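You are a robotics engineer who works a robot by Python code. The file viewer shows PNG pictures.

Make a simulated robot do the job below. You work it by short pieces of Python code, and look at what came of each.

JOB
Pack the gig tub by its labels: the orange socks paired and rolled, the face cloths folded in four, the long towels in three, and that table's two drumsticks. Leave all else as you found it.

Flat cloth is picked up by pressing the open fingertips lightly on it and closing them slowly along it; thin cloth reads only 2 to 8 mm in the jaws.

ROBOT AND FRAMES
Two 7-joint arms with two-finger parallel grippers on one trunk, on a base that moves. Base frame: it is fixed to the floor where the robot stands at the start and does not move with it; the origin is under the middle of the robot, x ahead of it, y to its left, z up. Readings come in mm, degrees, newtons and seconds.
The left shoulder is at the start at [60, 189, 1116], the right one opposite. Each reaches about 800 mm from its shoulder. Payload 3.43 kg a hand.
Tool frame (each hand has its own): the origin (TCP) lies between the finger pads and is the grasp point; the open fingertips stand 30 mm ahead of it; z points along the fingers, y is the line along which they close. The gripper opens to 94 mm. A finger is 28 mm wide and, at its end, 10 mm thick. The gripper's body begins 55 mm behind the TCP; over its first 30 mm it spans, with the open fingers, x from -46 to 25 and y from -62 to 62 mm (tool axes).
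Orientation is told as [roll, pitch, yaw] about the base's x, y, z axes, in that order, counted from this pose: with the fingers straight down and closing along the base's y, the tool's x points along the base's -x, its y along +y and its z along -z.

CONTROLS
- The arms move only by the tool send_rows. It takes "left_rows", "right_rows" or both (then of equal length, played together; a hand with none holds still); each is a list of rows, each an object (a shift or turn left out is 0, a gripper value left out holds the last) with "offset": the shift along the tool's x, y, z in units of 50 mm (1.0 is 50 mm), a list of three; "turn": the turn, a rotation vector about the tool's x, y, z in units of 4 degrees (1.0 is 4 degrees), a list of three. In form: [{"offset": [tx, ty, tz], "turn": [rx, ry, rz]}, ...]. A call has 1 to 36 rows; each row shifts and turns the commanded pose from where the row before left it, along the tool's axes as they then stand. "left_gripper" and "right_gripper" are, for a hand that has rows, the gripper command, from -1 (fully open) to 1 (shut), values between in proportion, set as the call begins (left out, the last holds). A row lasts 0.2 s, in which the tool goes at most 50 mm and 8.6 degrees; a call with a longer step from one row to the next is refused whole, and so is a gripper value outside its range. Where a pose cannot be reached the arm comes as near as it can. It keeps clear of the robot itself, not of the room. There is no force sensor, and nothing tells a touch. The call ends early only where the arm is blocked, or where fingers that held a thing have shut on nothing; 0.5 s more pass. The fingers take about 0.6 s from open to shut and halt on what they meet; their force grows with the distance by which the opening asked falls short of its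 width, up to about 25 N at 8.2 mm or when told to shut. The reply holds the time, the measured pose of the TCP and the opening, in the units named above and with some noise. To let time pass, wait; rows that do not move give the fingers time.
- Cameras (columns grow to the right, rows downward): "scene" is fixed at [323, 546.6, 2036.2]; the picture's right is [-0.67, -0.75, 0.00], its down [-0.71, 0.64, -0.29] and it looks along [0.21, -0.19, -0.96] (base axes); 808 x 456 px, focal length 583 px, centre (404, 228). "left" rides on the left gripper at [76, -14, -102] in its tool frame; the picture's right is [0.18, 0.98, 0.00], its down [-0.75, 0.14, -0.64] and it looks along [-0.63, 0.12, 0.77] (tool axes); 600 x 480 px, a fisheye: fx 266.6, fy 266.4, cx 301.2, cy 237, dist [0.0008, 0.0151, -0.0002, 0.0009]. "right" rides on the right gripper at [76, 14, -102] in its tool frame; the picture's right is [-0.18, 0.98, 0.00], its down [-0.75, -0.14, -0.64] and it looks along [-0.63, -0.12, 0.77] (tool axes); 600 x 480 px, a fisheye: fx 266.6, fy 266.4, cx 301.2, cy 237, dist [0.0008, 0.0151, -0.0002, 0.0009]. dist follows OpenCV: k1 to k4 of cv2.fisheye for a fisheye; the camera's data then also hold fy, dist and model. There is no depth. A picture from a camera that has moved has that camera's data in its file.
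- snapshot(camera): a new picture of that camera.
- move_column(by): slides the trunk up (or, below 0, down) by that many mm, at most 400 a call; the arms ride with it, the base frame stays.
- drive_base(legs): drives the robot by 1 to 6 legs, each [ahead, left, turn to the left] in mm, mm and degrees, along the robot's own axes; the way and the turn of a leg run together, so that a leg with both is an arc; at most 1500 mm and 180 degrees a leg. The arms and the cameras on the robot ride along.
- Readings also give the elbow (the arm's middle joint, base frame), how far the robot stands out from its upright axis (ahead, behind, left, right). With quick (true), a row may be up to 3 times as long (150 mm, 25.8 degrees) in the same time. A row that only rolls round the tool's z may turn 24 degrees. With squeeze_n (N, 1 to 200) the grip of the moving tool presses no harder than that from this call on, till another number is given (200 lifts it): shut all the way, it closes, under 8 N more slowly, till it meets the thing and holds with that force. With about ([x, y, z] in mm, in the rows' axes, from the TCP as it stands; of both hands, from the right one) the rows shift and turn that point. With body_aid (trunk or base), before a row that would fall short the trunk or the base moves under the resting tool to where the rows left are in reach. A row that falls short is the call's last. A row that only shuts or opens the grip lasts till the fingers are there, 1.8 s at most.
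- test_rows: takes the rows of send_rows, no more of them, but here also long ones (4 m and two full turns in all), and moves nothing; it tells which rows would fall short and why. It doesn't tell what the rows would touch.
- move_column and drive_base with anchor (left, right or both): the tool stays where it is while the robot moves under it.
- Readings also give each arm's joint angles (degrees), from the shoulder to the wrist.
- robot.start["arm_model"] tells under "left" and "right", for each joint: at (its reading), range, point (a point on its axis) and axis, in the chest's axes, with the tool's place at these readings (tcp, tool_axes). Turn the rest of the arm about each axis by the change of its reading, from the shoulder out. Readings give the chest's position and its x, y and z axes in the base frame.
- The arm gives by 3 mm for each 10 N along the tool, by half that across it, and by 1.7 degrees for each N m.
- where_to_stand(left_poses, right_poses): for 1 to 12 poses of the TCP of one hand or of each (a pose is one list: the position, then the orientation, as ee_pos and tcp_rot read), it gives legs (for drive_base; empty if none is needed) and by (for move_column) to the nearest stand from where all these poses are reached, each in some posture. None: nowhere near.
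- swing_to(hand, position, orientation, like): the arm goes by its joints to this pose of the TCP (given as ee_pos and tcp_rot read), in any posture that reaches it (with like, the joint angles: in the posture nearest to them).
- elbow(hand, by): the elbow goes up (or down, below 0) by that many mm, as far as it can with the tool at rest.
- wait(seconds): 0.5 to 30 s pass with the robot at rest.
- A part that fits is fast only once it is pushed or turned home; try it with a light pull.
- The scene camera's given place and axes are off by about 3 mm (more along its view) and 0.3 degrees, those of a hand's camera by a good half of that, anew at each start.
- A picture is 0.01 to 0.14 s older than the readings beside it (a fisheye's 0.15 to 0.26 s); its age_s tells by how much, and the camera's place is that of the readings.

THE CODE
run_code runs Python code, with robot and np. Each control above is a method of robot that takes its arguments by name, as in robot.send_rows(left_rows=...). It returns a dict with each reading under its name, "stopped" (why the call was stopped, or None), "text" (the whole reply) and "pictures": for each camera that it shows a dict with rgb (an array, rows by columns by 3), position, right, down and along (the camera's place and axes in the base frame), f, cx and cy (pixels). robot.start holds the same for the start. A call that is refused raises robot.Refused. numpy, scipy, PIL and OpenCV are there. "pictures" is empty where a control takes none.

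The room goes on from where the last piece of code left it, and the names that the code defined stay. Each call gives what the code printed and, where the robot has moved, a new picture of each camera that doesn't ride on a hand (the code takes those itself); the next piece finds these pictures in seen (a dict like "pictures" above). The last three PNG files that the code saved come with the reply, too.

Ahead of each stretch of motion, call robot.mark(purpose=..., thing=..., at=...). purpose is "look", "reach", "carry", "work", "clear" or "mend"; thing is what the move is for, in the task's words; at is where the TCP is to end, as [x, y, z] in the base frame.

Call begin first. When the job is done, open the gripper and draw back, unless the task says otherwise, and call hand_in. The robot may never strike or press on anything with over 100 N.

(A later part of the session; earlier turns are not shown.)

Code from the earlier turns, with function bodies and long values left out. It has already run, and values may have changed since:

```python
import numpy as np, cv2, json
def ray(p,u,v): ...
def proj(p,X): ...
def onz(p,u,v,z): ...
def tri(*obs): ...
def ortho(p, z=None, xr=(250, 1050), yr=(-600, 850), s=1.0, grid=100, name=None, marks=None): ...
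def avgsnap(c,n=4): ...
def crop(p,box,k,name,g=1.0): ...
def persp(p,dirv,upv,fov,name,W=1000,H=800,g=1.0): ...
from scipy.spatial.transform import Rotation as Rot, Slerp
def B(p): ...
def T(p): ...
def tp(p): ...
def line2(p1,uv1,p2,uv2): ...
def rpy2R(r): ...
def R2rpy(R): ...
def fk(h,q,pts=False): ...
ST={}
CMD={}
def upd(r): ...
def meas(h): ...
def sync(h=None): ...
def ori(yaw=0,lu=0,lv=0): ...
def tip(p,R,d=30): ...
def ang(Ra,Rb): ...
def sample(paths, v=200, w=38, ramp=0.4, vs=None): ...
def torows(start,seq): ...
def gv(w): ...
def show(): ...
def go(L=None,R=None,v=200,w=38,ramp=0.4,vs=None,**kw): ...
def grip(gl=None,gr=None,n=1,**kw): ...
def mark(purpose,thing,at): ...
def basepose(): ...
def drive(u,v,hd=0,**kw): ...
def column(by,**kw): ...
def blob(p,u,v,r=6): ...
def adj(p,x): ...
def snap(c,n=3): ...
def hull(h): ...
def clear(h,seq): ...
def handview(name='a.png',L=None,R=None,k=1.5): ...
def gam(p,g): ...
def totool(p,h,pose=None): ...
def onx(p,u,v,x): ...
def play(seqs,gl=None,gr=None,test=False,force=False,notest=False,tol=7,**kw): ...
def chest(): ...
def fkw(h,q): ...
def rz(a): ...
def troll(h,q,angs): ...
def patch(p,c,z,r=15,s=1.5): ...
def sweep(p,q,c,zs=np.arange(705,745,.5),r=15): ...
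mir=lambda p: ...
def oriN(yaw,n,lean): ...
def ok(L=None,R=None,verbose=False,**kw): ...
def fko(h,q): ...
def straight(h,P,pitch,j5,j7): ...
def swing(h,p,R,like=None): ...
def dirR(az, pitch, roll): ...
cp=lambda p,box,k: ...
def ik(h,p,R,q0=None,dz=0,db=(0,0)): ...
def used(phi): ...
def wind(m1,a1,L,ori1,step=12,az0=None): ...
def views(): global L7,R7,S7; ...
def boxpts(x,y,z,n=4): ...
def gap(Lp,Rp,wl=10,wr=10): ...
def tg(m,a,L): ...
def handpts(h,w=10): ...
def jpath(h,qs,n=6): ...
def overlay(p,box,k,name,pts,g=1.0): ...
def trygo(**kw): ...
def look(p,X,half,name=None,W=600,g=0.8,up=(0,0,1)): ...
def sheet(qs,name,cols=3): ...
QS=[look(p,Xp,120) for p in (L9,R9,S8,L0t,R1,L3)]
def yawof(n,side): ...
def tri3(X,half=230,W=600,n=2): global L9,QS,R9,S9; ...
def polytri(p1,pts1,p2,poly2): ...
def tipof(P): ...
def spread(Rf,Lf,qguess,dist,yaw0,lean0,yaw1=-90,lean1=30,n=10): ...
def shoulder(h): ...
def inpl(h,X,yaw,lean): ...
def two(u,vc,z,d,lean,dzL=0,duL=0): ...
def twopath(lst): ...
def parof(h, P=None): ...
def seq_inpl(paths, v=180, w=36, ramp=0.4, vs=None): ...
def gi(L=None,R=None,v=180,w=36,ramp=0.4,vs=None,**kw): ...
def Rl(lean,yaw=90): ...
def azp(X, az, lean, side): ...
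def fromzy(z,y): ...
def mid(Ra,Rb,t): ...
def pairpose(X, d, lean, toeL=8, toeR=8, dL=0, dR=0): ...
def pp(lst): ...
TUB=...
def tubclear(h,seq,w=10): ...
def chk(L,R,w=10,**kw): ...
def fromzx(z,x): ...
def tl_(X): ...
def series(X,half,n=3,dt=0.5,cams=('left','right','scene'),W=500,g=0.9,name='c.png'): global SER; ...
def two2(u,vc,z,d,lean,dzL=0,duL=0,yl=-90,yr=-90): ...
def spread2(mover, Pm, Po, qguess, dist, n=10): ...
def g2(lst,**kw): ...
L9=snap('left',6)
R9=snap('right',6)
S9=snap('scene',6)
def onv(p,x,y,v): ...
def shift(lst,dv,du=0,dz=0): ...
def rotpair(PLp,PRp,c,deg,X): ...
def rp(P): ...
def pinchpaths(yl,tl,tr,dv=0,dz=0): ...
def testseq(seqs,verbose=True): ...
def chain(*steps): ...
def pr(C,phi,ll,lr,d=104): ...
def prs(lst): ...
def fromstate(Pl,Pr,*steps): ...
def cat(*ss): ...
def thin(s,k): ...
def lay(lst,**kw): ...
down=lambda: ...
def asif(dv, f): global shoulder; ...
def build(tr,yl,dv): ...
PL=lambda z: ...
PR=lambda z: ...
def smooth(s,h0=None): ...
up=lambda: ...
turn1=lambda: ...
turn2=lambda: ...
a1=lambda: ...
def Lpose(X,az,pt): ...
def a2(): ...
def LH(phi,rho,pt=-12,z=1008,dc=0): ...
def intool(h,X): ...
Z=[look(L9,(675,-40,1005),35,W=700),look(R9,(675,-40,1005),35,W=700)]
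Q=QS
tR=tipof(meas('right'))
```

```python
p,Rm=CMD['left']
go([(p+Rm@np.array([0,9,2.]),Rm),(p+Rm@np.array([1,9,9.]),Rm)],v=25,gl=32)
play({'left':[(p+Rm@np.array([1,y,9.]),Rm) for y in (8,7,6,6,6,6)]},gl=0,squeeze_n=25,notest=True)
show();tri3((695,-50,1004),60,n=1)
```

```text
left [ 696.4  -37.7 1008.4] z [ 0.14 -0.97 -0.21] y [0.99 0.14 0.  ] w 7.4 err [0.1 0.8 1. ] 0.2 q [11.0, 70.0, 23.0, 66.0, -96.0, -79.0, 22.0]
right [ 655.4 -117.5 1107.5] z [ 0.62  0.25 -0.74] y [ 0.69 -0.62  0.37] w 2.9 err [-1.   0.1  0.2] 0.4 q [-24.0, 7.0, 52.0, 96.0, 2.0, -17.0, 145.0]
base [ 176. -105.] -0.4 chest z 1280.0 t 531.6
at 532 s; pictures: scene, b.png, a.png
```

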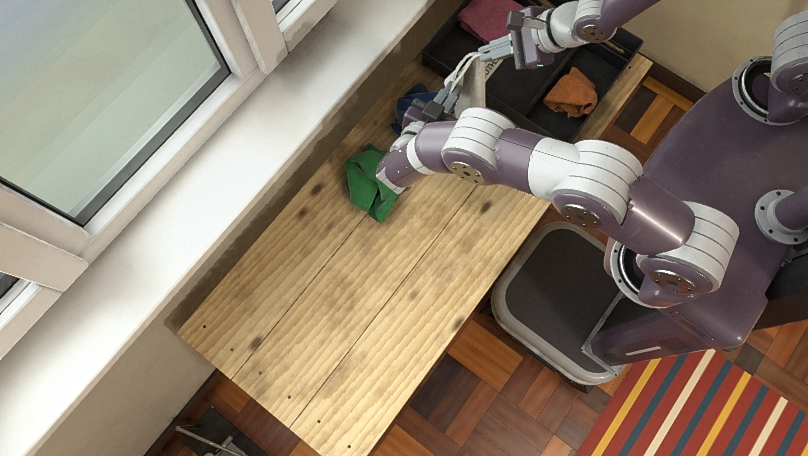

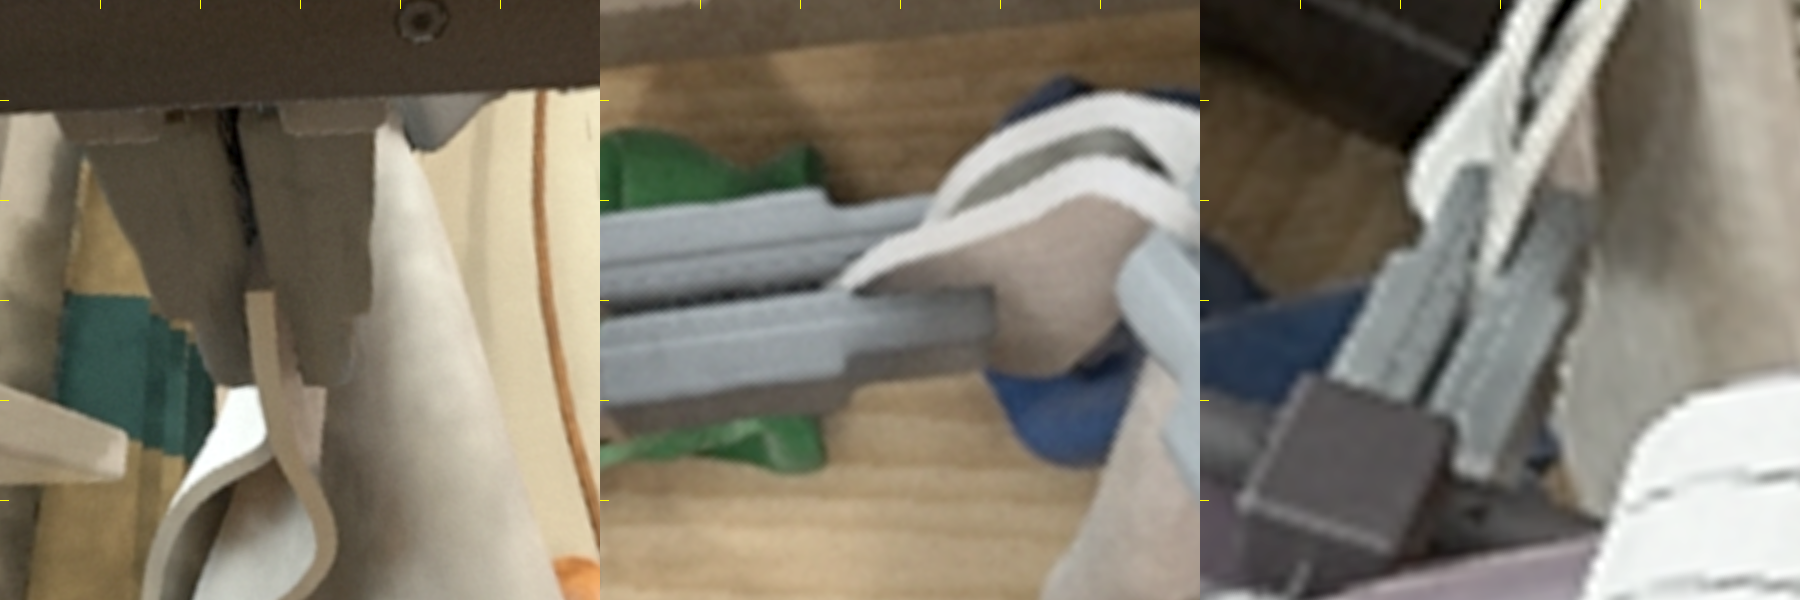

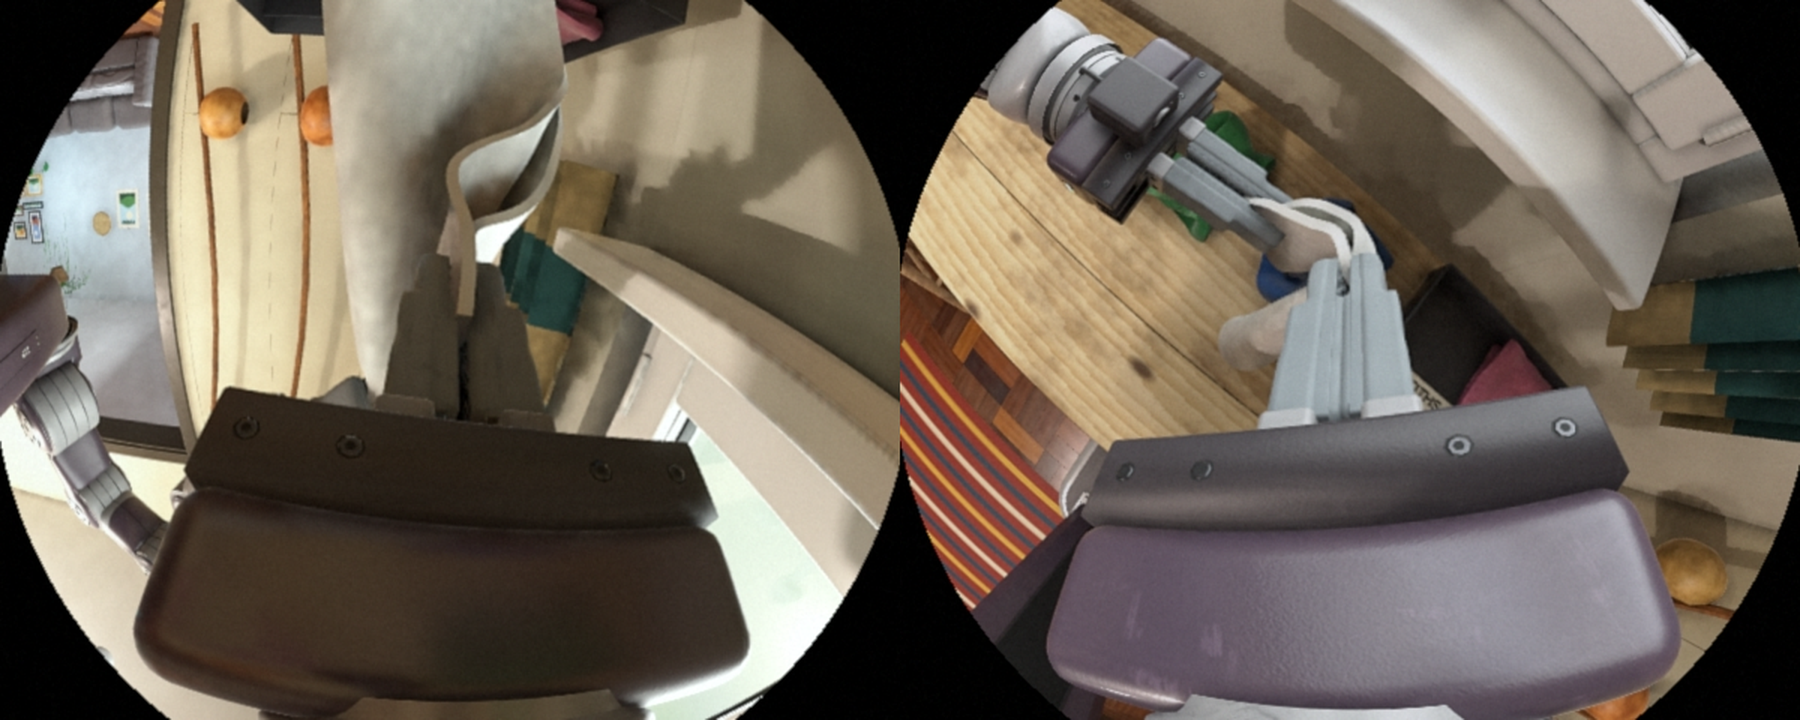

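```python
def hold(u,vL,z,lean,d=100,toeL=4,toeR=32,duR=0,dzR=0,leanR=None):
    out=[]
    for s,toe,X,ln in ((1,toeL,(u,vL,z),lean),(-1,toeR,(u+duR,vL-d,z+dzR),lean if leanR is None else leanR)):
        a=np.radians(ln);t=np.radians(toe)
        zz=np.array([np.sin(a)*np.cos(t),-s*np.sin(t),-np.cos(a)*np.cos(t)]);y=np.array([np.cos(a),0,np.sin(a)])
        out.append(tip(X,fromzy(zz,y)))
    return out
def holds(lst,**kw):
    ps=[hold(*a) for a in lst];return sample({'left':[p[0] for p in ps],'right':[p[1] for p in ps]},**kw)
h1=hold(700,-75,1095,44,100,24,32,0,8)
h2=hold(700,-248,1115,46,100,14,30,0,8)
print(h1[0][1].round(2),h1[1][1].round(2),gap(*h1),gap(*h2))
def mid(Pa,Pb,t,X): return tip(X,Slerp([0,1],Rot.from_matrix([Pa[1],Pb[1]]))(t).as_matrix())
m1=(mid(CMD['left'],h1[0],0.5,(702,-58,1042)),mid(CMD['right'],h1[1],0.5,(688,-138,1096)))
t1=lambda:sample({'left':[m1[0],h1[0],h2[0]],'right':[m1[1],h1[1],h2[1]]},v=130,w=32)
s=chain(t1);testseq(s)
print([gap(a,b,10,10) for a,b in zip(s['left'],s['right'])]);print([round(np.linalg.norm(tipof(a)-tipof(b))) for a,b in zip(s['left'],s['right'])])
q=ST['right_joint angles'];ql=ST['left_joint angles']
for P,Q in list(zip(s['right'],s['left']))[::3]:
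    q,e=ik('right',*P,q0=q);ql,el=ik('left',*Q,q0=ql);print(q,e,ql,el)
for ln in (28,33,38):
    a,b=hold(775,-249,742,ln,100,3,30,0,4)
    X=b[0]+handpts('right',14)@b[1].T
    print(ln,tubclear('left',[a],16),tubclear('right',[b],14),X[X[:,1]<-385,2].min().round(),gap(a,b,16,16),ik('left',*a,q0=[-34,82,-3,79,62,-16,-121],dz=-130),ik('right',*b,q0=[7,62,31,77,-40,-25,140],dz=-130))
```

```text
[[ 0.28  0.72  0.63]
 [ 0.91  0.   -0.41]
 [-0.29  0.69 -0.66]] [[-0.37  0.72  0.59]
 [ 0.85  0.    0.53]
 [ 0.38  0.69 -0.61]] 76 63
20 1 every row is in reach
[70, 70, 69, 69, 68, 69, 70, 69, 68, 69, 72, 76, 79, 80, 80, 78, 73, 68, 64, 63]
[97, 96, 96, 95, 96, 97, 98, 98, 97, 96, 98, 101, 104, 105, 105, 105, 104, 102, 101, 100]
[-23.   7.  51.  96.  -1. -16. 147.] 0.0 [ 10.  69.  23.  67. -96. -78.  21.] 0.0
[-18.   8.  50.  99. -20. -22. 150.] 0.0 [  9.  53.  28.  80. -91. -64.   8.] 0.0
[-11.  10.  48. 100. -36. -29. 149.] 0.0 [  5.  37.  34.  91. -80. -50.  -8.] 0.0
[ -4.  13.  46.  99. -52. -34. 146.] 0.0 [ -3.  19.  42.  98. -58. -36. -29.] 0.0
[  3.  14.  44.  99. -64. -39. 144.] 0.0 [-14.   9.  50.  96. -29. -25. -52.] 0.0
[ 14.  16.  41.  99. -75. -42. 147.] 0.0 [-27.  13.  44.  95.   6. -19. -77.] 0.0
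[ 27.  20.  36.  96. -90. -47. 152.] 0.0 [ -41.   30.   22.   95.   52.  -20. -111.] 0.0
28 {'left': 8, 'floor': 9} {'floor': 8} 773.0 39 (array([ -37.,   92.,  -12.,   65.,  114.,  -16., -172.]), 18.3) (array([  21.,   89.,  -12.,   78., -102.,  -39.,  172.]), 5.6)
33 {'left': 0, 'floor': 7} {'floor': 7} 766.0 39 (array([ -38.,   93.,  -12.,   61.,  114.,  -19., -172.]), 5.3) (array([ 21.,  78.,  12.,  64., -99., -40., 167.]), 0.0)
38 {'left': 0, 'floor': 6} {'floor': 6} 758.0 39 (array([ -39.,   93.,  -10.,   61.,  100.,  -20., -158.]), 0.0) (array([ 22.,  77.,  15.,  64., -90., -42., 156.]), 0.0)
at 532 s; pictures: scene
```

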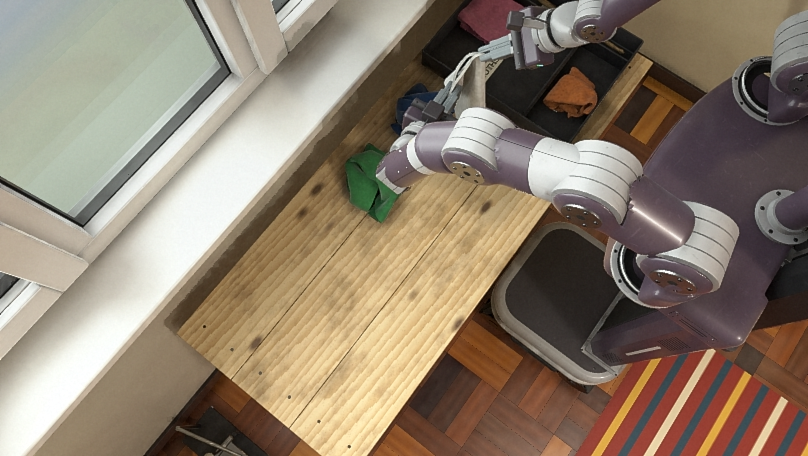

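```python
h1=hold(700,-75,1100,42,96,14,30,0,8)
m1=(mid(CMD['left'],h1[0],0.5,(702,-59,1043)),mid(CMD['right'],h1[1],0.5,(688,-138,1098)))
s=chain(lambda:sample({'left':[m1[0],h1[0]],'right':[m1[1],h1[1]]},v=110,w=30))
print([round(np.linalg.norm(tipof(a)-tipof(b))) for a,b in zip(s['left'],s['right'])])
if testseq(s):
    mark('carry','face cloths',h1[0][0])
    play(s);show();tri3((700,-125,990),170,n=1)
```

```text
[97, 96, 95, 95, 95, 95, 96, 98, 99, 99, 98, 97, 97, 96, 96]
15 1 every row is in reach
left [ 679.3  -66.9 1123. ] z [ 0.65 -0.24 -0.72] y [ 0.74 -0.    0.67] w 7.3 err [-1.2  0.9  1.4] 0.2 q [-18.0, 0.0, 60.0, 89.0, -7.0, -13.0, -70.0]
right [ 681.8 -185.7 1127.8] z [ 0.58  0.5  -0.65] y [0.74 0.   0.67] w 2.9 err [-0.8  0.3  0.5] 0.3 q [-2.0, 13.0, 42.0, 100.0, -61.0, -34.0, 146.0]
base [ 176. -105.] -0.4 chest z 1277.8 t 535.9
at 536 s; pictures: scene, b.png, a.png
```

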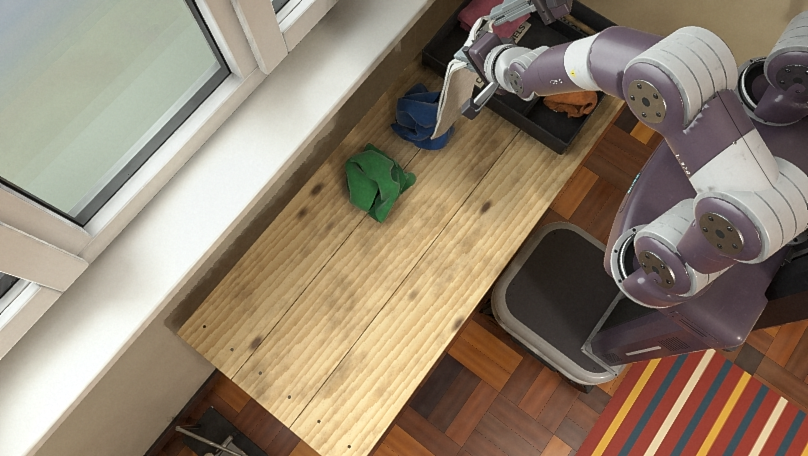

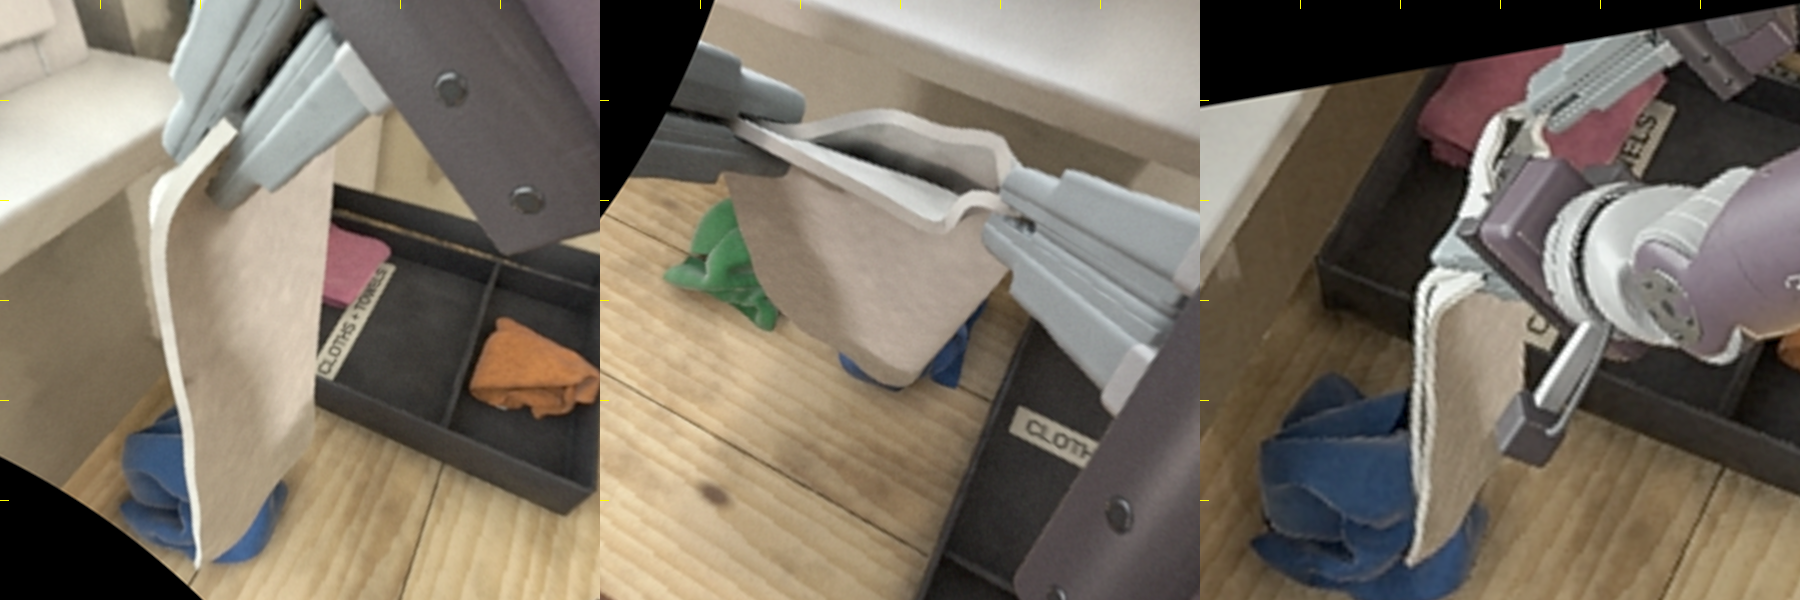

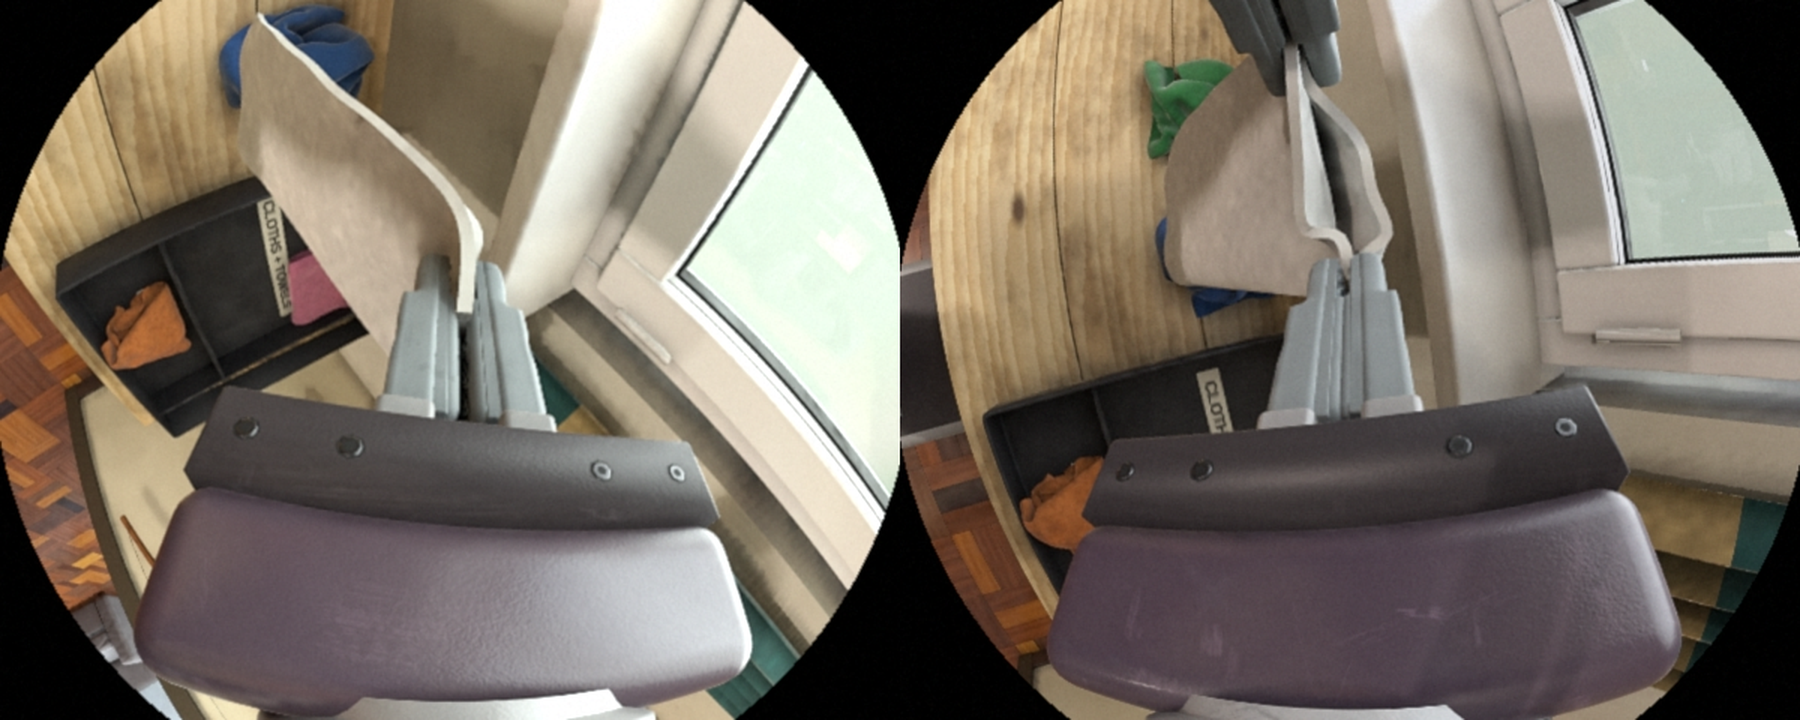

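```python
Q=QS
print('BL',tri((Q[0],197,567),(Q[2],210,565)))
print('side');P=polytri(Q[2],[(218,500),(222,420),(226,350),(235,300)],Q[0],[(197,567),(193,480),(180,390),(165,310),(157,240),(165,190),(230,128)])
print('BR',tri((Q[0],306,452),(Q[1],305,388)))
print('ridge');P=polytri(Q[0],[(315,400),(320,320),(326,240),(333,160)],Q[1],[(305,388),(340,350),(375,308),(410,268)])
for h in('left','right'): print(tipof(meas(h)).round())
Z=[look(L9,(705,-120,860),90,W=600),look(R9,(705,-120,860),90,W=600),look(S9,(705,-100,880),90,W=600)];sheet(Z,'c.png')
```

```text
BL (array([701.2,  -2.1, 877.1]), [1.0, 1.0])
side
(218, 500) (array([697.5, -12. , 944. ]), [0.2, 0.2]) [195. 516.]
(222, 420) (array([ 700.3,  -27. , 1009.6]), [0.1, 0.1]) [184. 420.]
(226, 350) (array([ 699.5,  -34.2, 1072. ]), [0.0, 0.0]) [164. 303.]
(235, 300) (array([ 698.3,  -44.3, 1106.5]), [0.0, 0.0]) [165. 193.]
BR (array([ 697.5, -131.6,  789.7]), [0.0, 0.0])
ridge
(315, 400) (array([ 695.9, -142.1,  862.7]), [0.1, 0.1]) [317. 375.]
(320, 320) (array([ 700.6, -155.2,  942.3]), [0.1, 0.1]) [342. 348.]
(326, 240) (array([ 703.5, -164.2, 1004.4]), [0.1, 0.1]) [370. 314.]
(333, 160) (array([ 705. , -171.4, 1052.7]), [0.0, 0.0]) [402. 277.]
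[ 699.  -74. 1101.]
[ 699. -171. 1108.]
at 536 s; pictures: c.png
```

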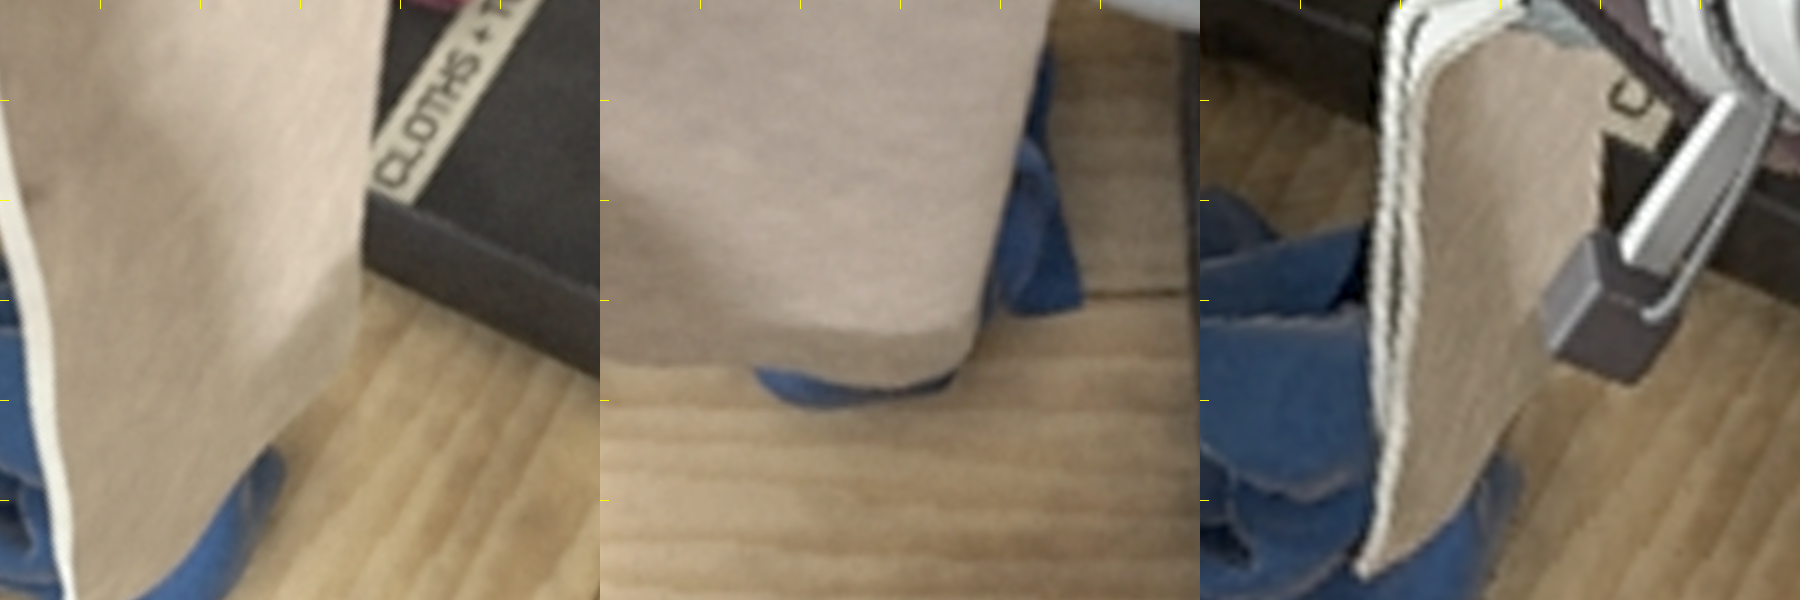

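```python
h2=hold(692,-43,1085,46,96,12,30,0,25)
mark('carry','face cloths',(672,-250,1000))
go([h2[0]],[h2[1]],v=90)
drive(175,-318,hd=-0.4)
column(-108)
show()
tl=tipof(meas('left'));print(tl.round(),tipof(meas('right')).round())
tri3((695,-300,850),170,n=1)
```

```text
left [ 668.3 -252.2  999. ] z [ 0.71 -0.2  -0.68] y [0.69 0.   0.72] w 7.2 err [0. 0. 0.] 0.0 q [-15.0, -2.0, 65.0, 91.0, -2.0, -22.0, -78.0]
right [ 670.6 -369.3 1020.7] z [ 0.62  0.5  -0.6 ] y [0.69 0.01 0.72] w 2.9 err [0. 0. 0.] 0.0 q [-7.0, 9.0, 49.0, 100.0, -47.0, -35.0, 136.0]
base [ 170. -323.] -0.6 chest z 1170.0 t 542.9
[ 689. -258.  979.] [ 689. -354. 1003.]
at 544 s; pictures: scene, b.png, a.png
```

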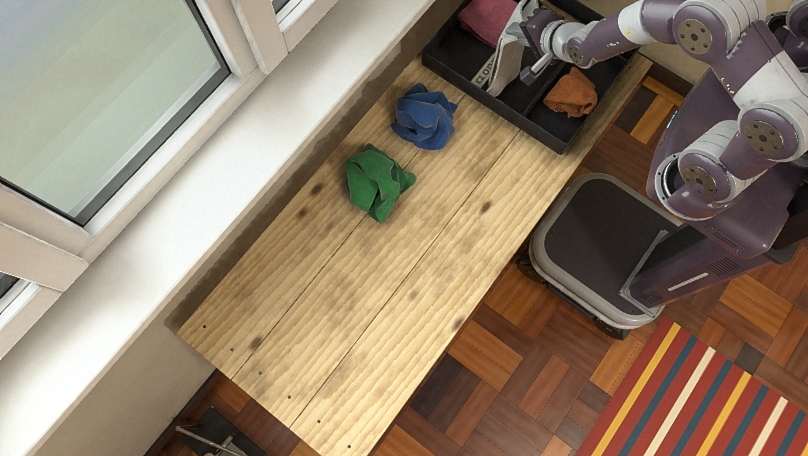

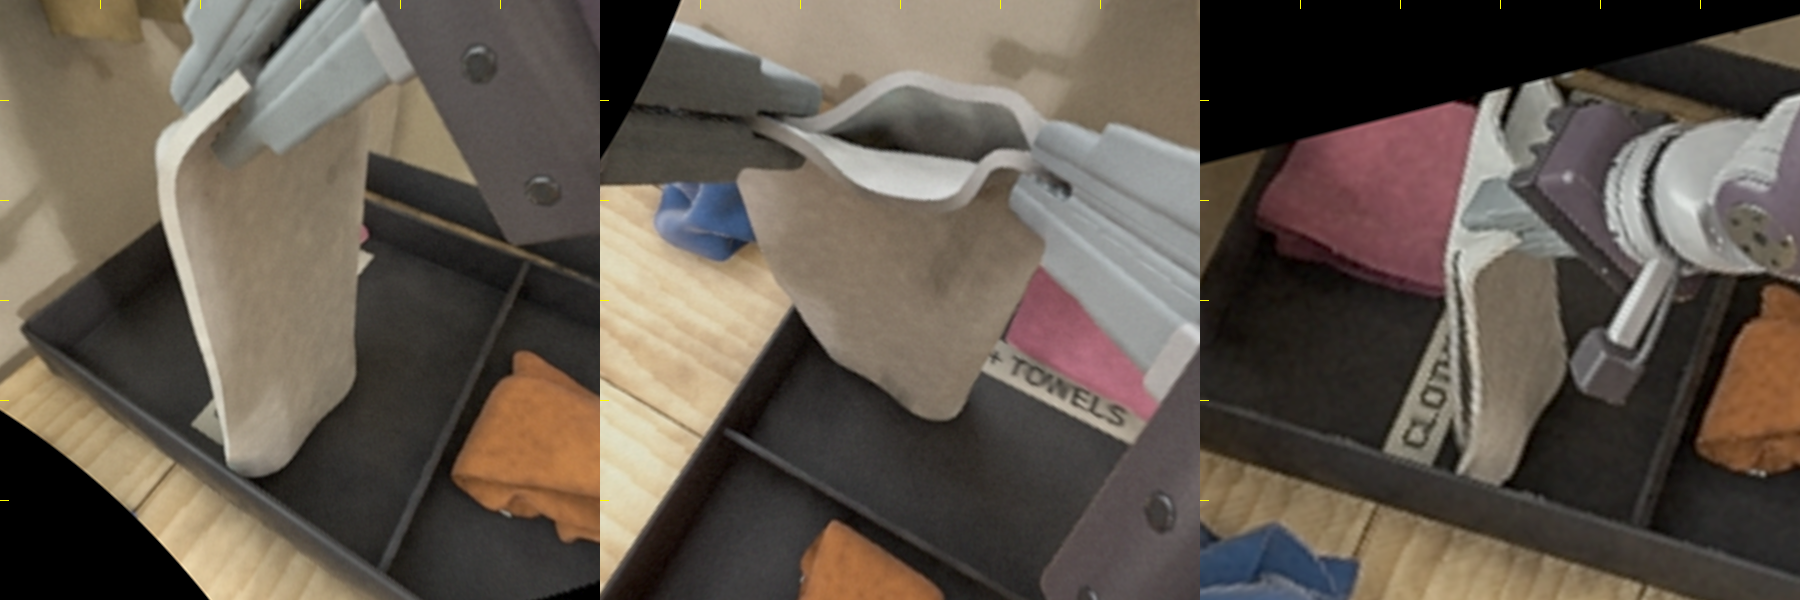

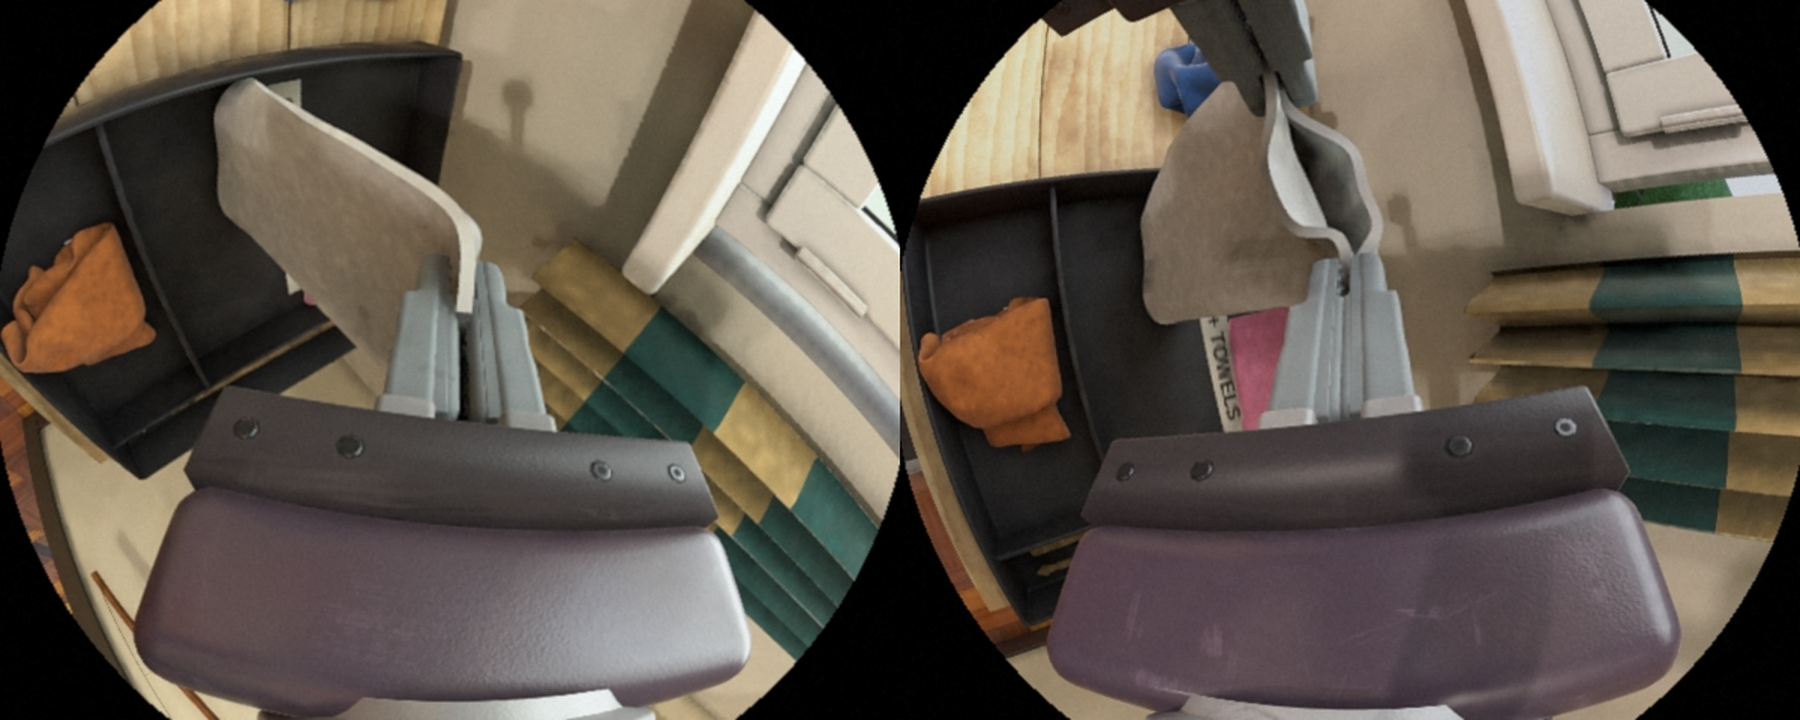

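```python
L9=snap('left',2);R9=snap('right',2);S9=snap('scene',3)
Z=[look(p,(695,-285,755),95,W=600) for p in (L9,R9,S9)];sheet(Z,'c.png')
print(TUB)
```

```text
{'left': ((460, 891), (-224, -218), 779), 'right': ((460, 891), (-578, -572), 779), 'near': ((460, 466), (-578, -218), 779), 'far': ((886, 891), (-578, -218), 779), 'sockdiv': ((587, 594), (-510, -222), 766), 'stickdiv': ((462, 888), (-514, -508), 766), 'floor': ((460, 891), (-578, -218), 722), 'curtain': ((883, 930), (-750, -385), None)}
at 544 s; pictures: c.png
```

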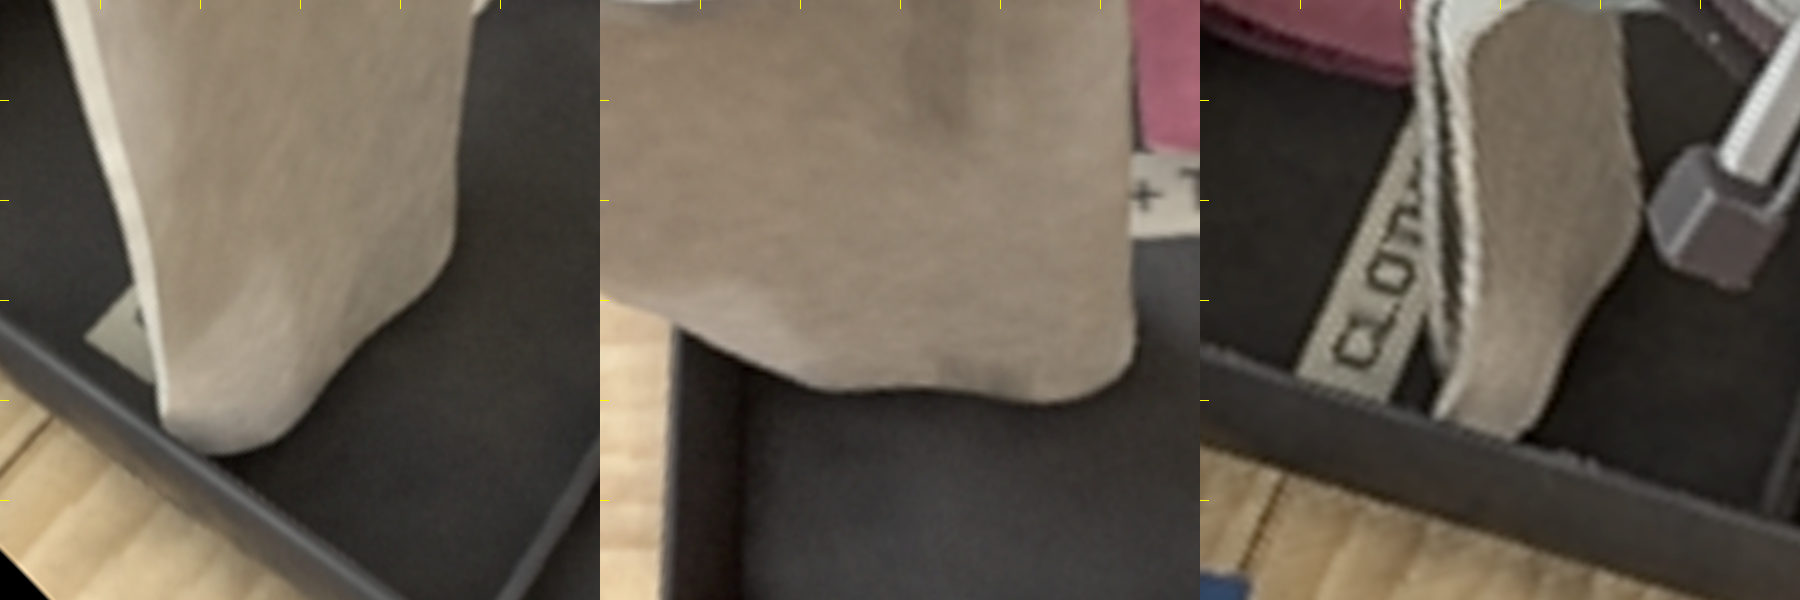

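```python
print('BR',tri((Z[0],453,250),(Z[1],535,352),(Z[2],441,215)), tri((Z[0],453,250),(Z[2],441,215)))
print('BL',tri((Z[0],163,415),(Z[2],235,418)))
print('side');P=polytri(Z[2],[(255,350),(270,280),(268,200),(255,100)],Z[0],[(163,415),(155,330),(145,250),(115,150),(85,60),(65,0)])
print('ridge');P=polytri(Z[0],[(457,180),(462,100),(470,30)],Z[1],[(535,352),(535,250),(532,100),(528,0)])
print('bottom');P=polytri(Z[0],[(400,315),(350,360),(300,415),(230,455)],Z[1],[(535,352),(480,398),(400,398),(300,387),(220,388),(150,360),(80,325)])
```

```text
BR (array([ 677.4, -356.7,  712.7]), [2.1, 7.1, 5.8]) (array([ 654. , -298.7,  806.6]), [0.5, 0.5])
BL (array([ 693.5, -221.8,  783.3]), [0.6, 0.6])
side
(255, 350) (array([ 684.9, -218.3,  832.1]), [0.0, 0.0]) [158. 367.]
(270, 280) (array([ 679.5, -217.2,  874.9]), [0.1, 0.1]) [150. 291.]
(268, 200) (array([ 680.2, -218. ,  915.2]), [0.1, 0.1]) [117. 158.]
(255, 100) (array([ 687.5, -225. ,  944. ]), [4.4, 4.4]) [65.  0.]
ridge
(457, 180) (array([ 681.8, -357.4,  749.6]), [0.0, 0.0]) [535. 334.]
(462, 100) (array([ 686.3, -358.1,  788.2]), [0.0, 0.0]) [535. 284.]
(470, 30) (array([ 688.6, -358.5,  817.6]), [0.2, 0.2]) [535. 242.]
bottom
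(400, 315) (array([ 663. , -291.9,  770.6]), [0.0, 0.0]) [313. 388.]
(350, 360) (array([ 714.9, -353.4,  570.5]), [0.0, 0.0]) [527. 359.]
(300, 415) (array([ 670.3, -252. ,  760. ]), [0.0, 0.0]) [193. 377.]
(230, 455) (array([ 680.3, -231.2,  755.2]), [0.0, 0.0]) [136. 353.]
at 544 s; pictures: none, as the robot has not moved
```

```python
vL=-269
lay1=[(700,vL,972,46,96,11,30,0,25),(738,vL,940,47,96,10,30,0,25),(778,vL,925,49,96,9,30,0,25),(815,vL,916,50,96,8,30,0,25)]
lay2=[(838,vL,882,50,96,7,30,0,24),(846,vL,842,48,96,5,30,-3,21),(832,vL,808,43,96,3,30,-6,16),(800,vL,775,37,96,2,30,-8,10),(779,vL,753,34,96,2,30,-9,4),(773,vL,746,34,96,2,30,-9,2)]
s1=chain(lambda:holds(lay1,vs=[50,80,80,70]));s2=chain(lambda:holds(lay1,vs=[50,80,80,70]),lambda:holds(lay2,v=90))
print(tubclear('left',s2['left'],16),tubclear('right',s2['right'],14),clear('left',s2['left']),clear('right',s2['right']),min(gap(a,b) for a,b in zip(s2['left'],s2['right'])))
if testseq(s1) and testseq(s2):
    mark('work','face cloths',(792,vL,935))
    play(s1);show();tri3((765,-300,760),130,n=2)
```

```text
{'left': 17, 'floor': 11} {'floor': 8} (40, 59) (16, 33) 36
13 1 every row is in reach
28 1 every row is in reach
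left [ 793.1 -264.2  934.8] z [ 0.76 -0.14 -0.64] y [ 0.64 -0.    0.77] w 7.2 err [ 0.9  0.6 -0.3] 0.3 q [-14.0, 32.0, 55.0, 62.0, 9.0, -19.0, -90.0]
right [ 796.4 -380.4  957.2] z [ 0.66  0.5  -0.56] y [ 0.64 -0.    0.76] w 2.9 err [ 1.3 -0.4 -0.5] 0.3 q [-4.0, 40.0, 38.0, 72.0, -54.0, -34.0, 142.0]
base [ 170. -323.] -0.6 chest z 1170.0 t 546.9
at 547 s; pictures: scene, b.png, a.png
```

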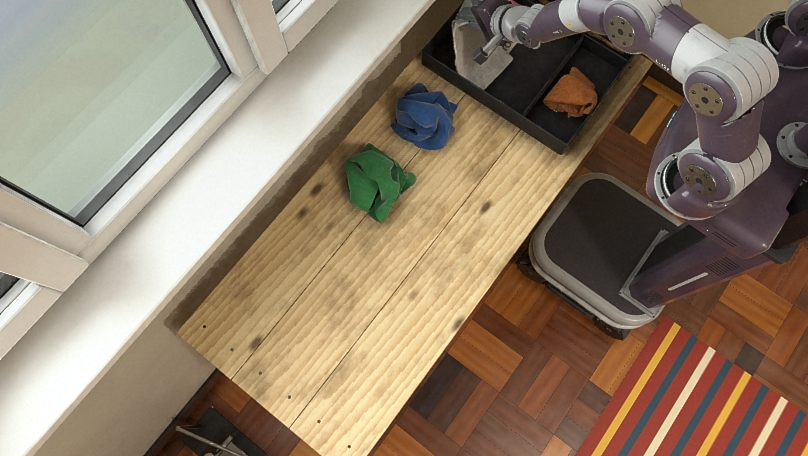

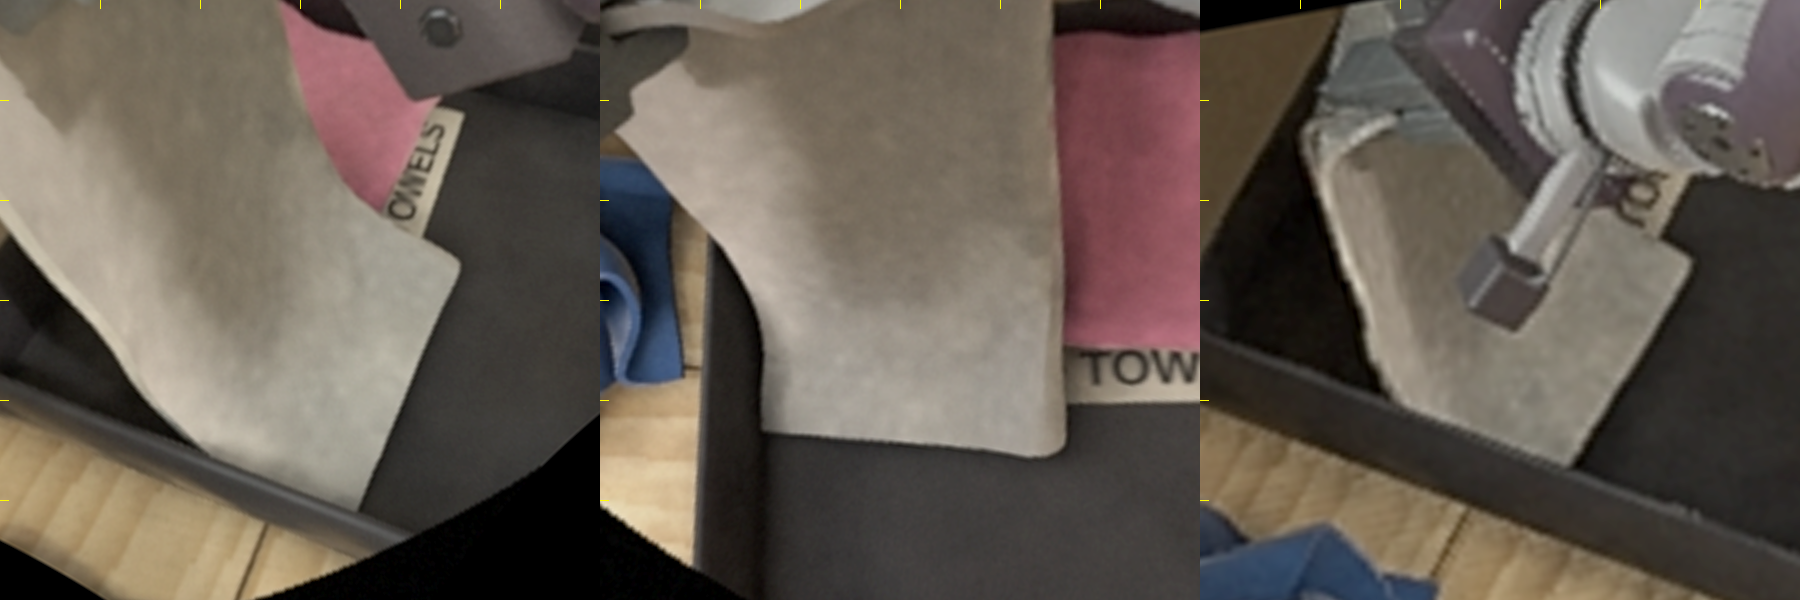

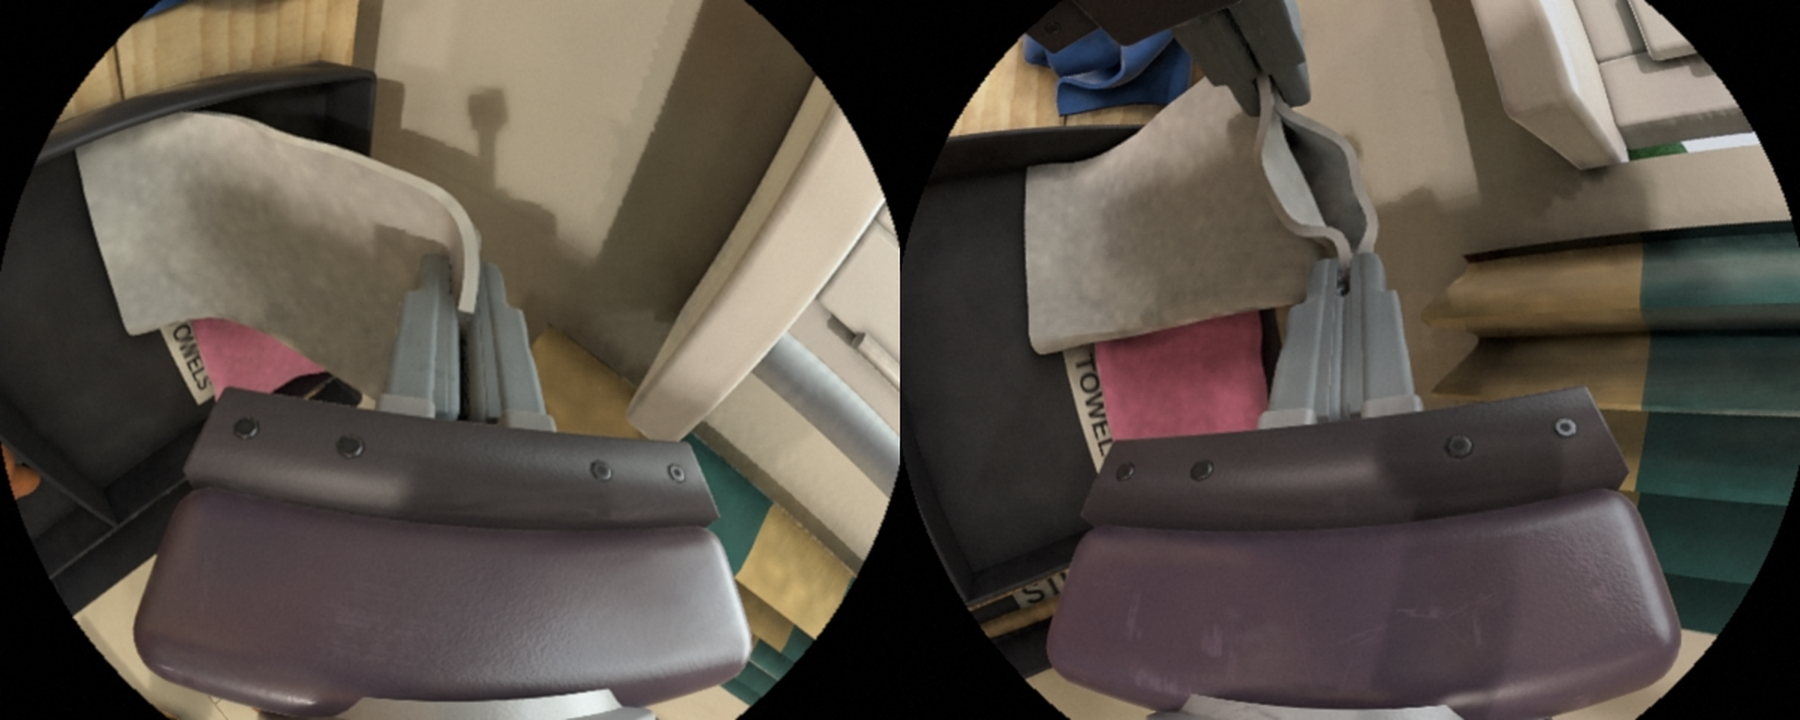

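```python
Q=QS
print(tri((Q[0],462,266),(Q[1],464,452),(Q[2],492,262)), onz(Q[1],163,432,727).round(),onz(Q[1],300,441,727).round(),onz(Q[1],440,457,730).round(),onz(Q[0],358,512,727).round())
for u,z,ln in ((835,928,52),(835,928,58),(850,916,58),(850,916,62),(862,905,60),(870,895,58)):
    a,b=hold(u,vL,z,ln,96,8,30,0,25);print(u,z,ln,clear('left',[a]),clear('right',[b]),tubclear('right',[b]))
```

```text
(array([ 701.7, -366.6,  733.3]), [2.6, 1.3, 2.6]) [ 709. -224.  727.] [ 705. -292.  727.] [ 698. -356.  730.] [ 713. -233.  727.]
835 928 52 (44, 207) (24, 213) {}
835 928 58 (54, 196) (31, 205) {}
850 916 58 (39, 184) (13, 193) {'curtain': 19}
850 916 62 (45, 177) (19, 188) {'curtain': 20}
862 905 60 (30, 170) (4, 180) {'curtain': 10}
870 895 58 (19, 163) (-3, 172) {'curtain': 8}
at 547 s; pictures: none, as the robot has not moved
```

```python
lay1b=[(837,vL,928,57,96,8,30,7,24)]
s1=chain(lambda:holds(lay1b,v=50))
print(clear('right',s1['right']),tubclear('right',s1['right']))
if testseq(s1):
    mark('work','face cloths',(812,vL,944))
    play(s1);show();tri3((785,-300,750),130,n=2)
```

```text
(22, 204) {'curtain': 24}
5 1 every row is in reach
left [ 812.4 -264.4  943.5] z [ 0.83 -0.14 -0.54] y [ 0.54 -0.    0.84] w 7.2 err [ 0.4  0.4 -0.7] 0.2 q [-14.0, 34.0, 56.0, 59.0, 9.0, -26.0, -90.0]
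right [ 823.  -379.7  965.7] z [ 0.73  0.5  -0.47] y [ 0.54 -0.    0.84] w 2.9 err [ 0.8  0.3 -0.5] 0.1 q [-4.0, 43.0, 39.0, 67.0, -48.0, -37.0, 134.0]
base [ 170. -323.] -0.6 chest z 1170.0 t 548.5
at 549 s; pictures: scene, b.png, a.png
```

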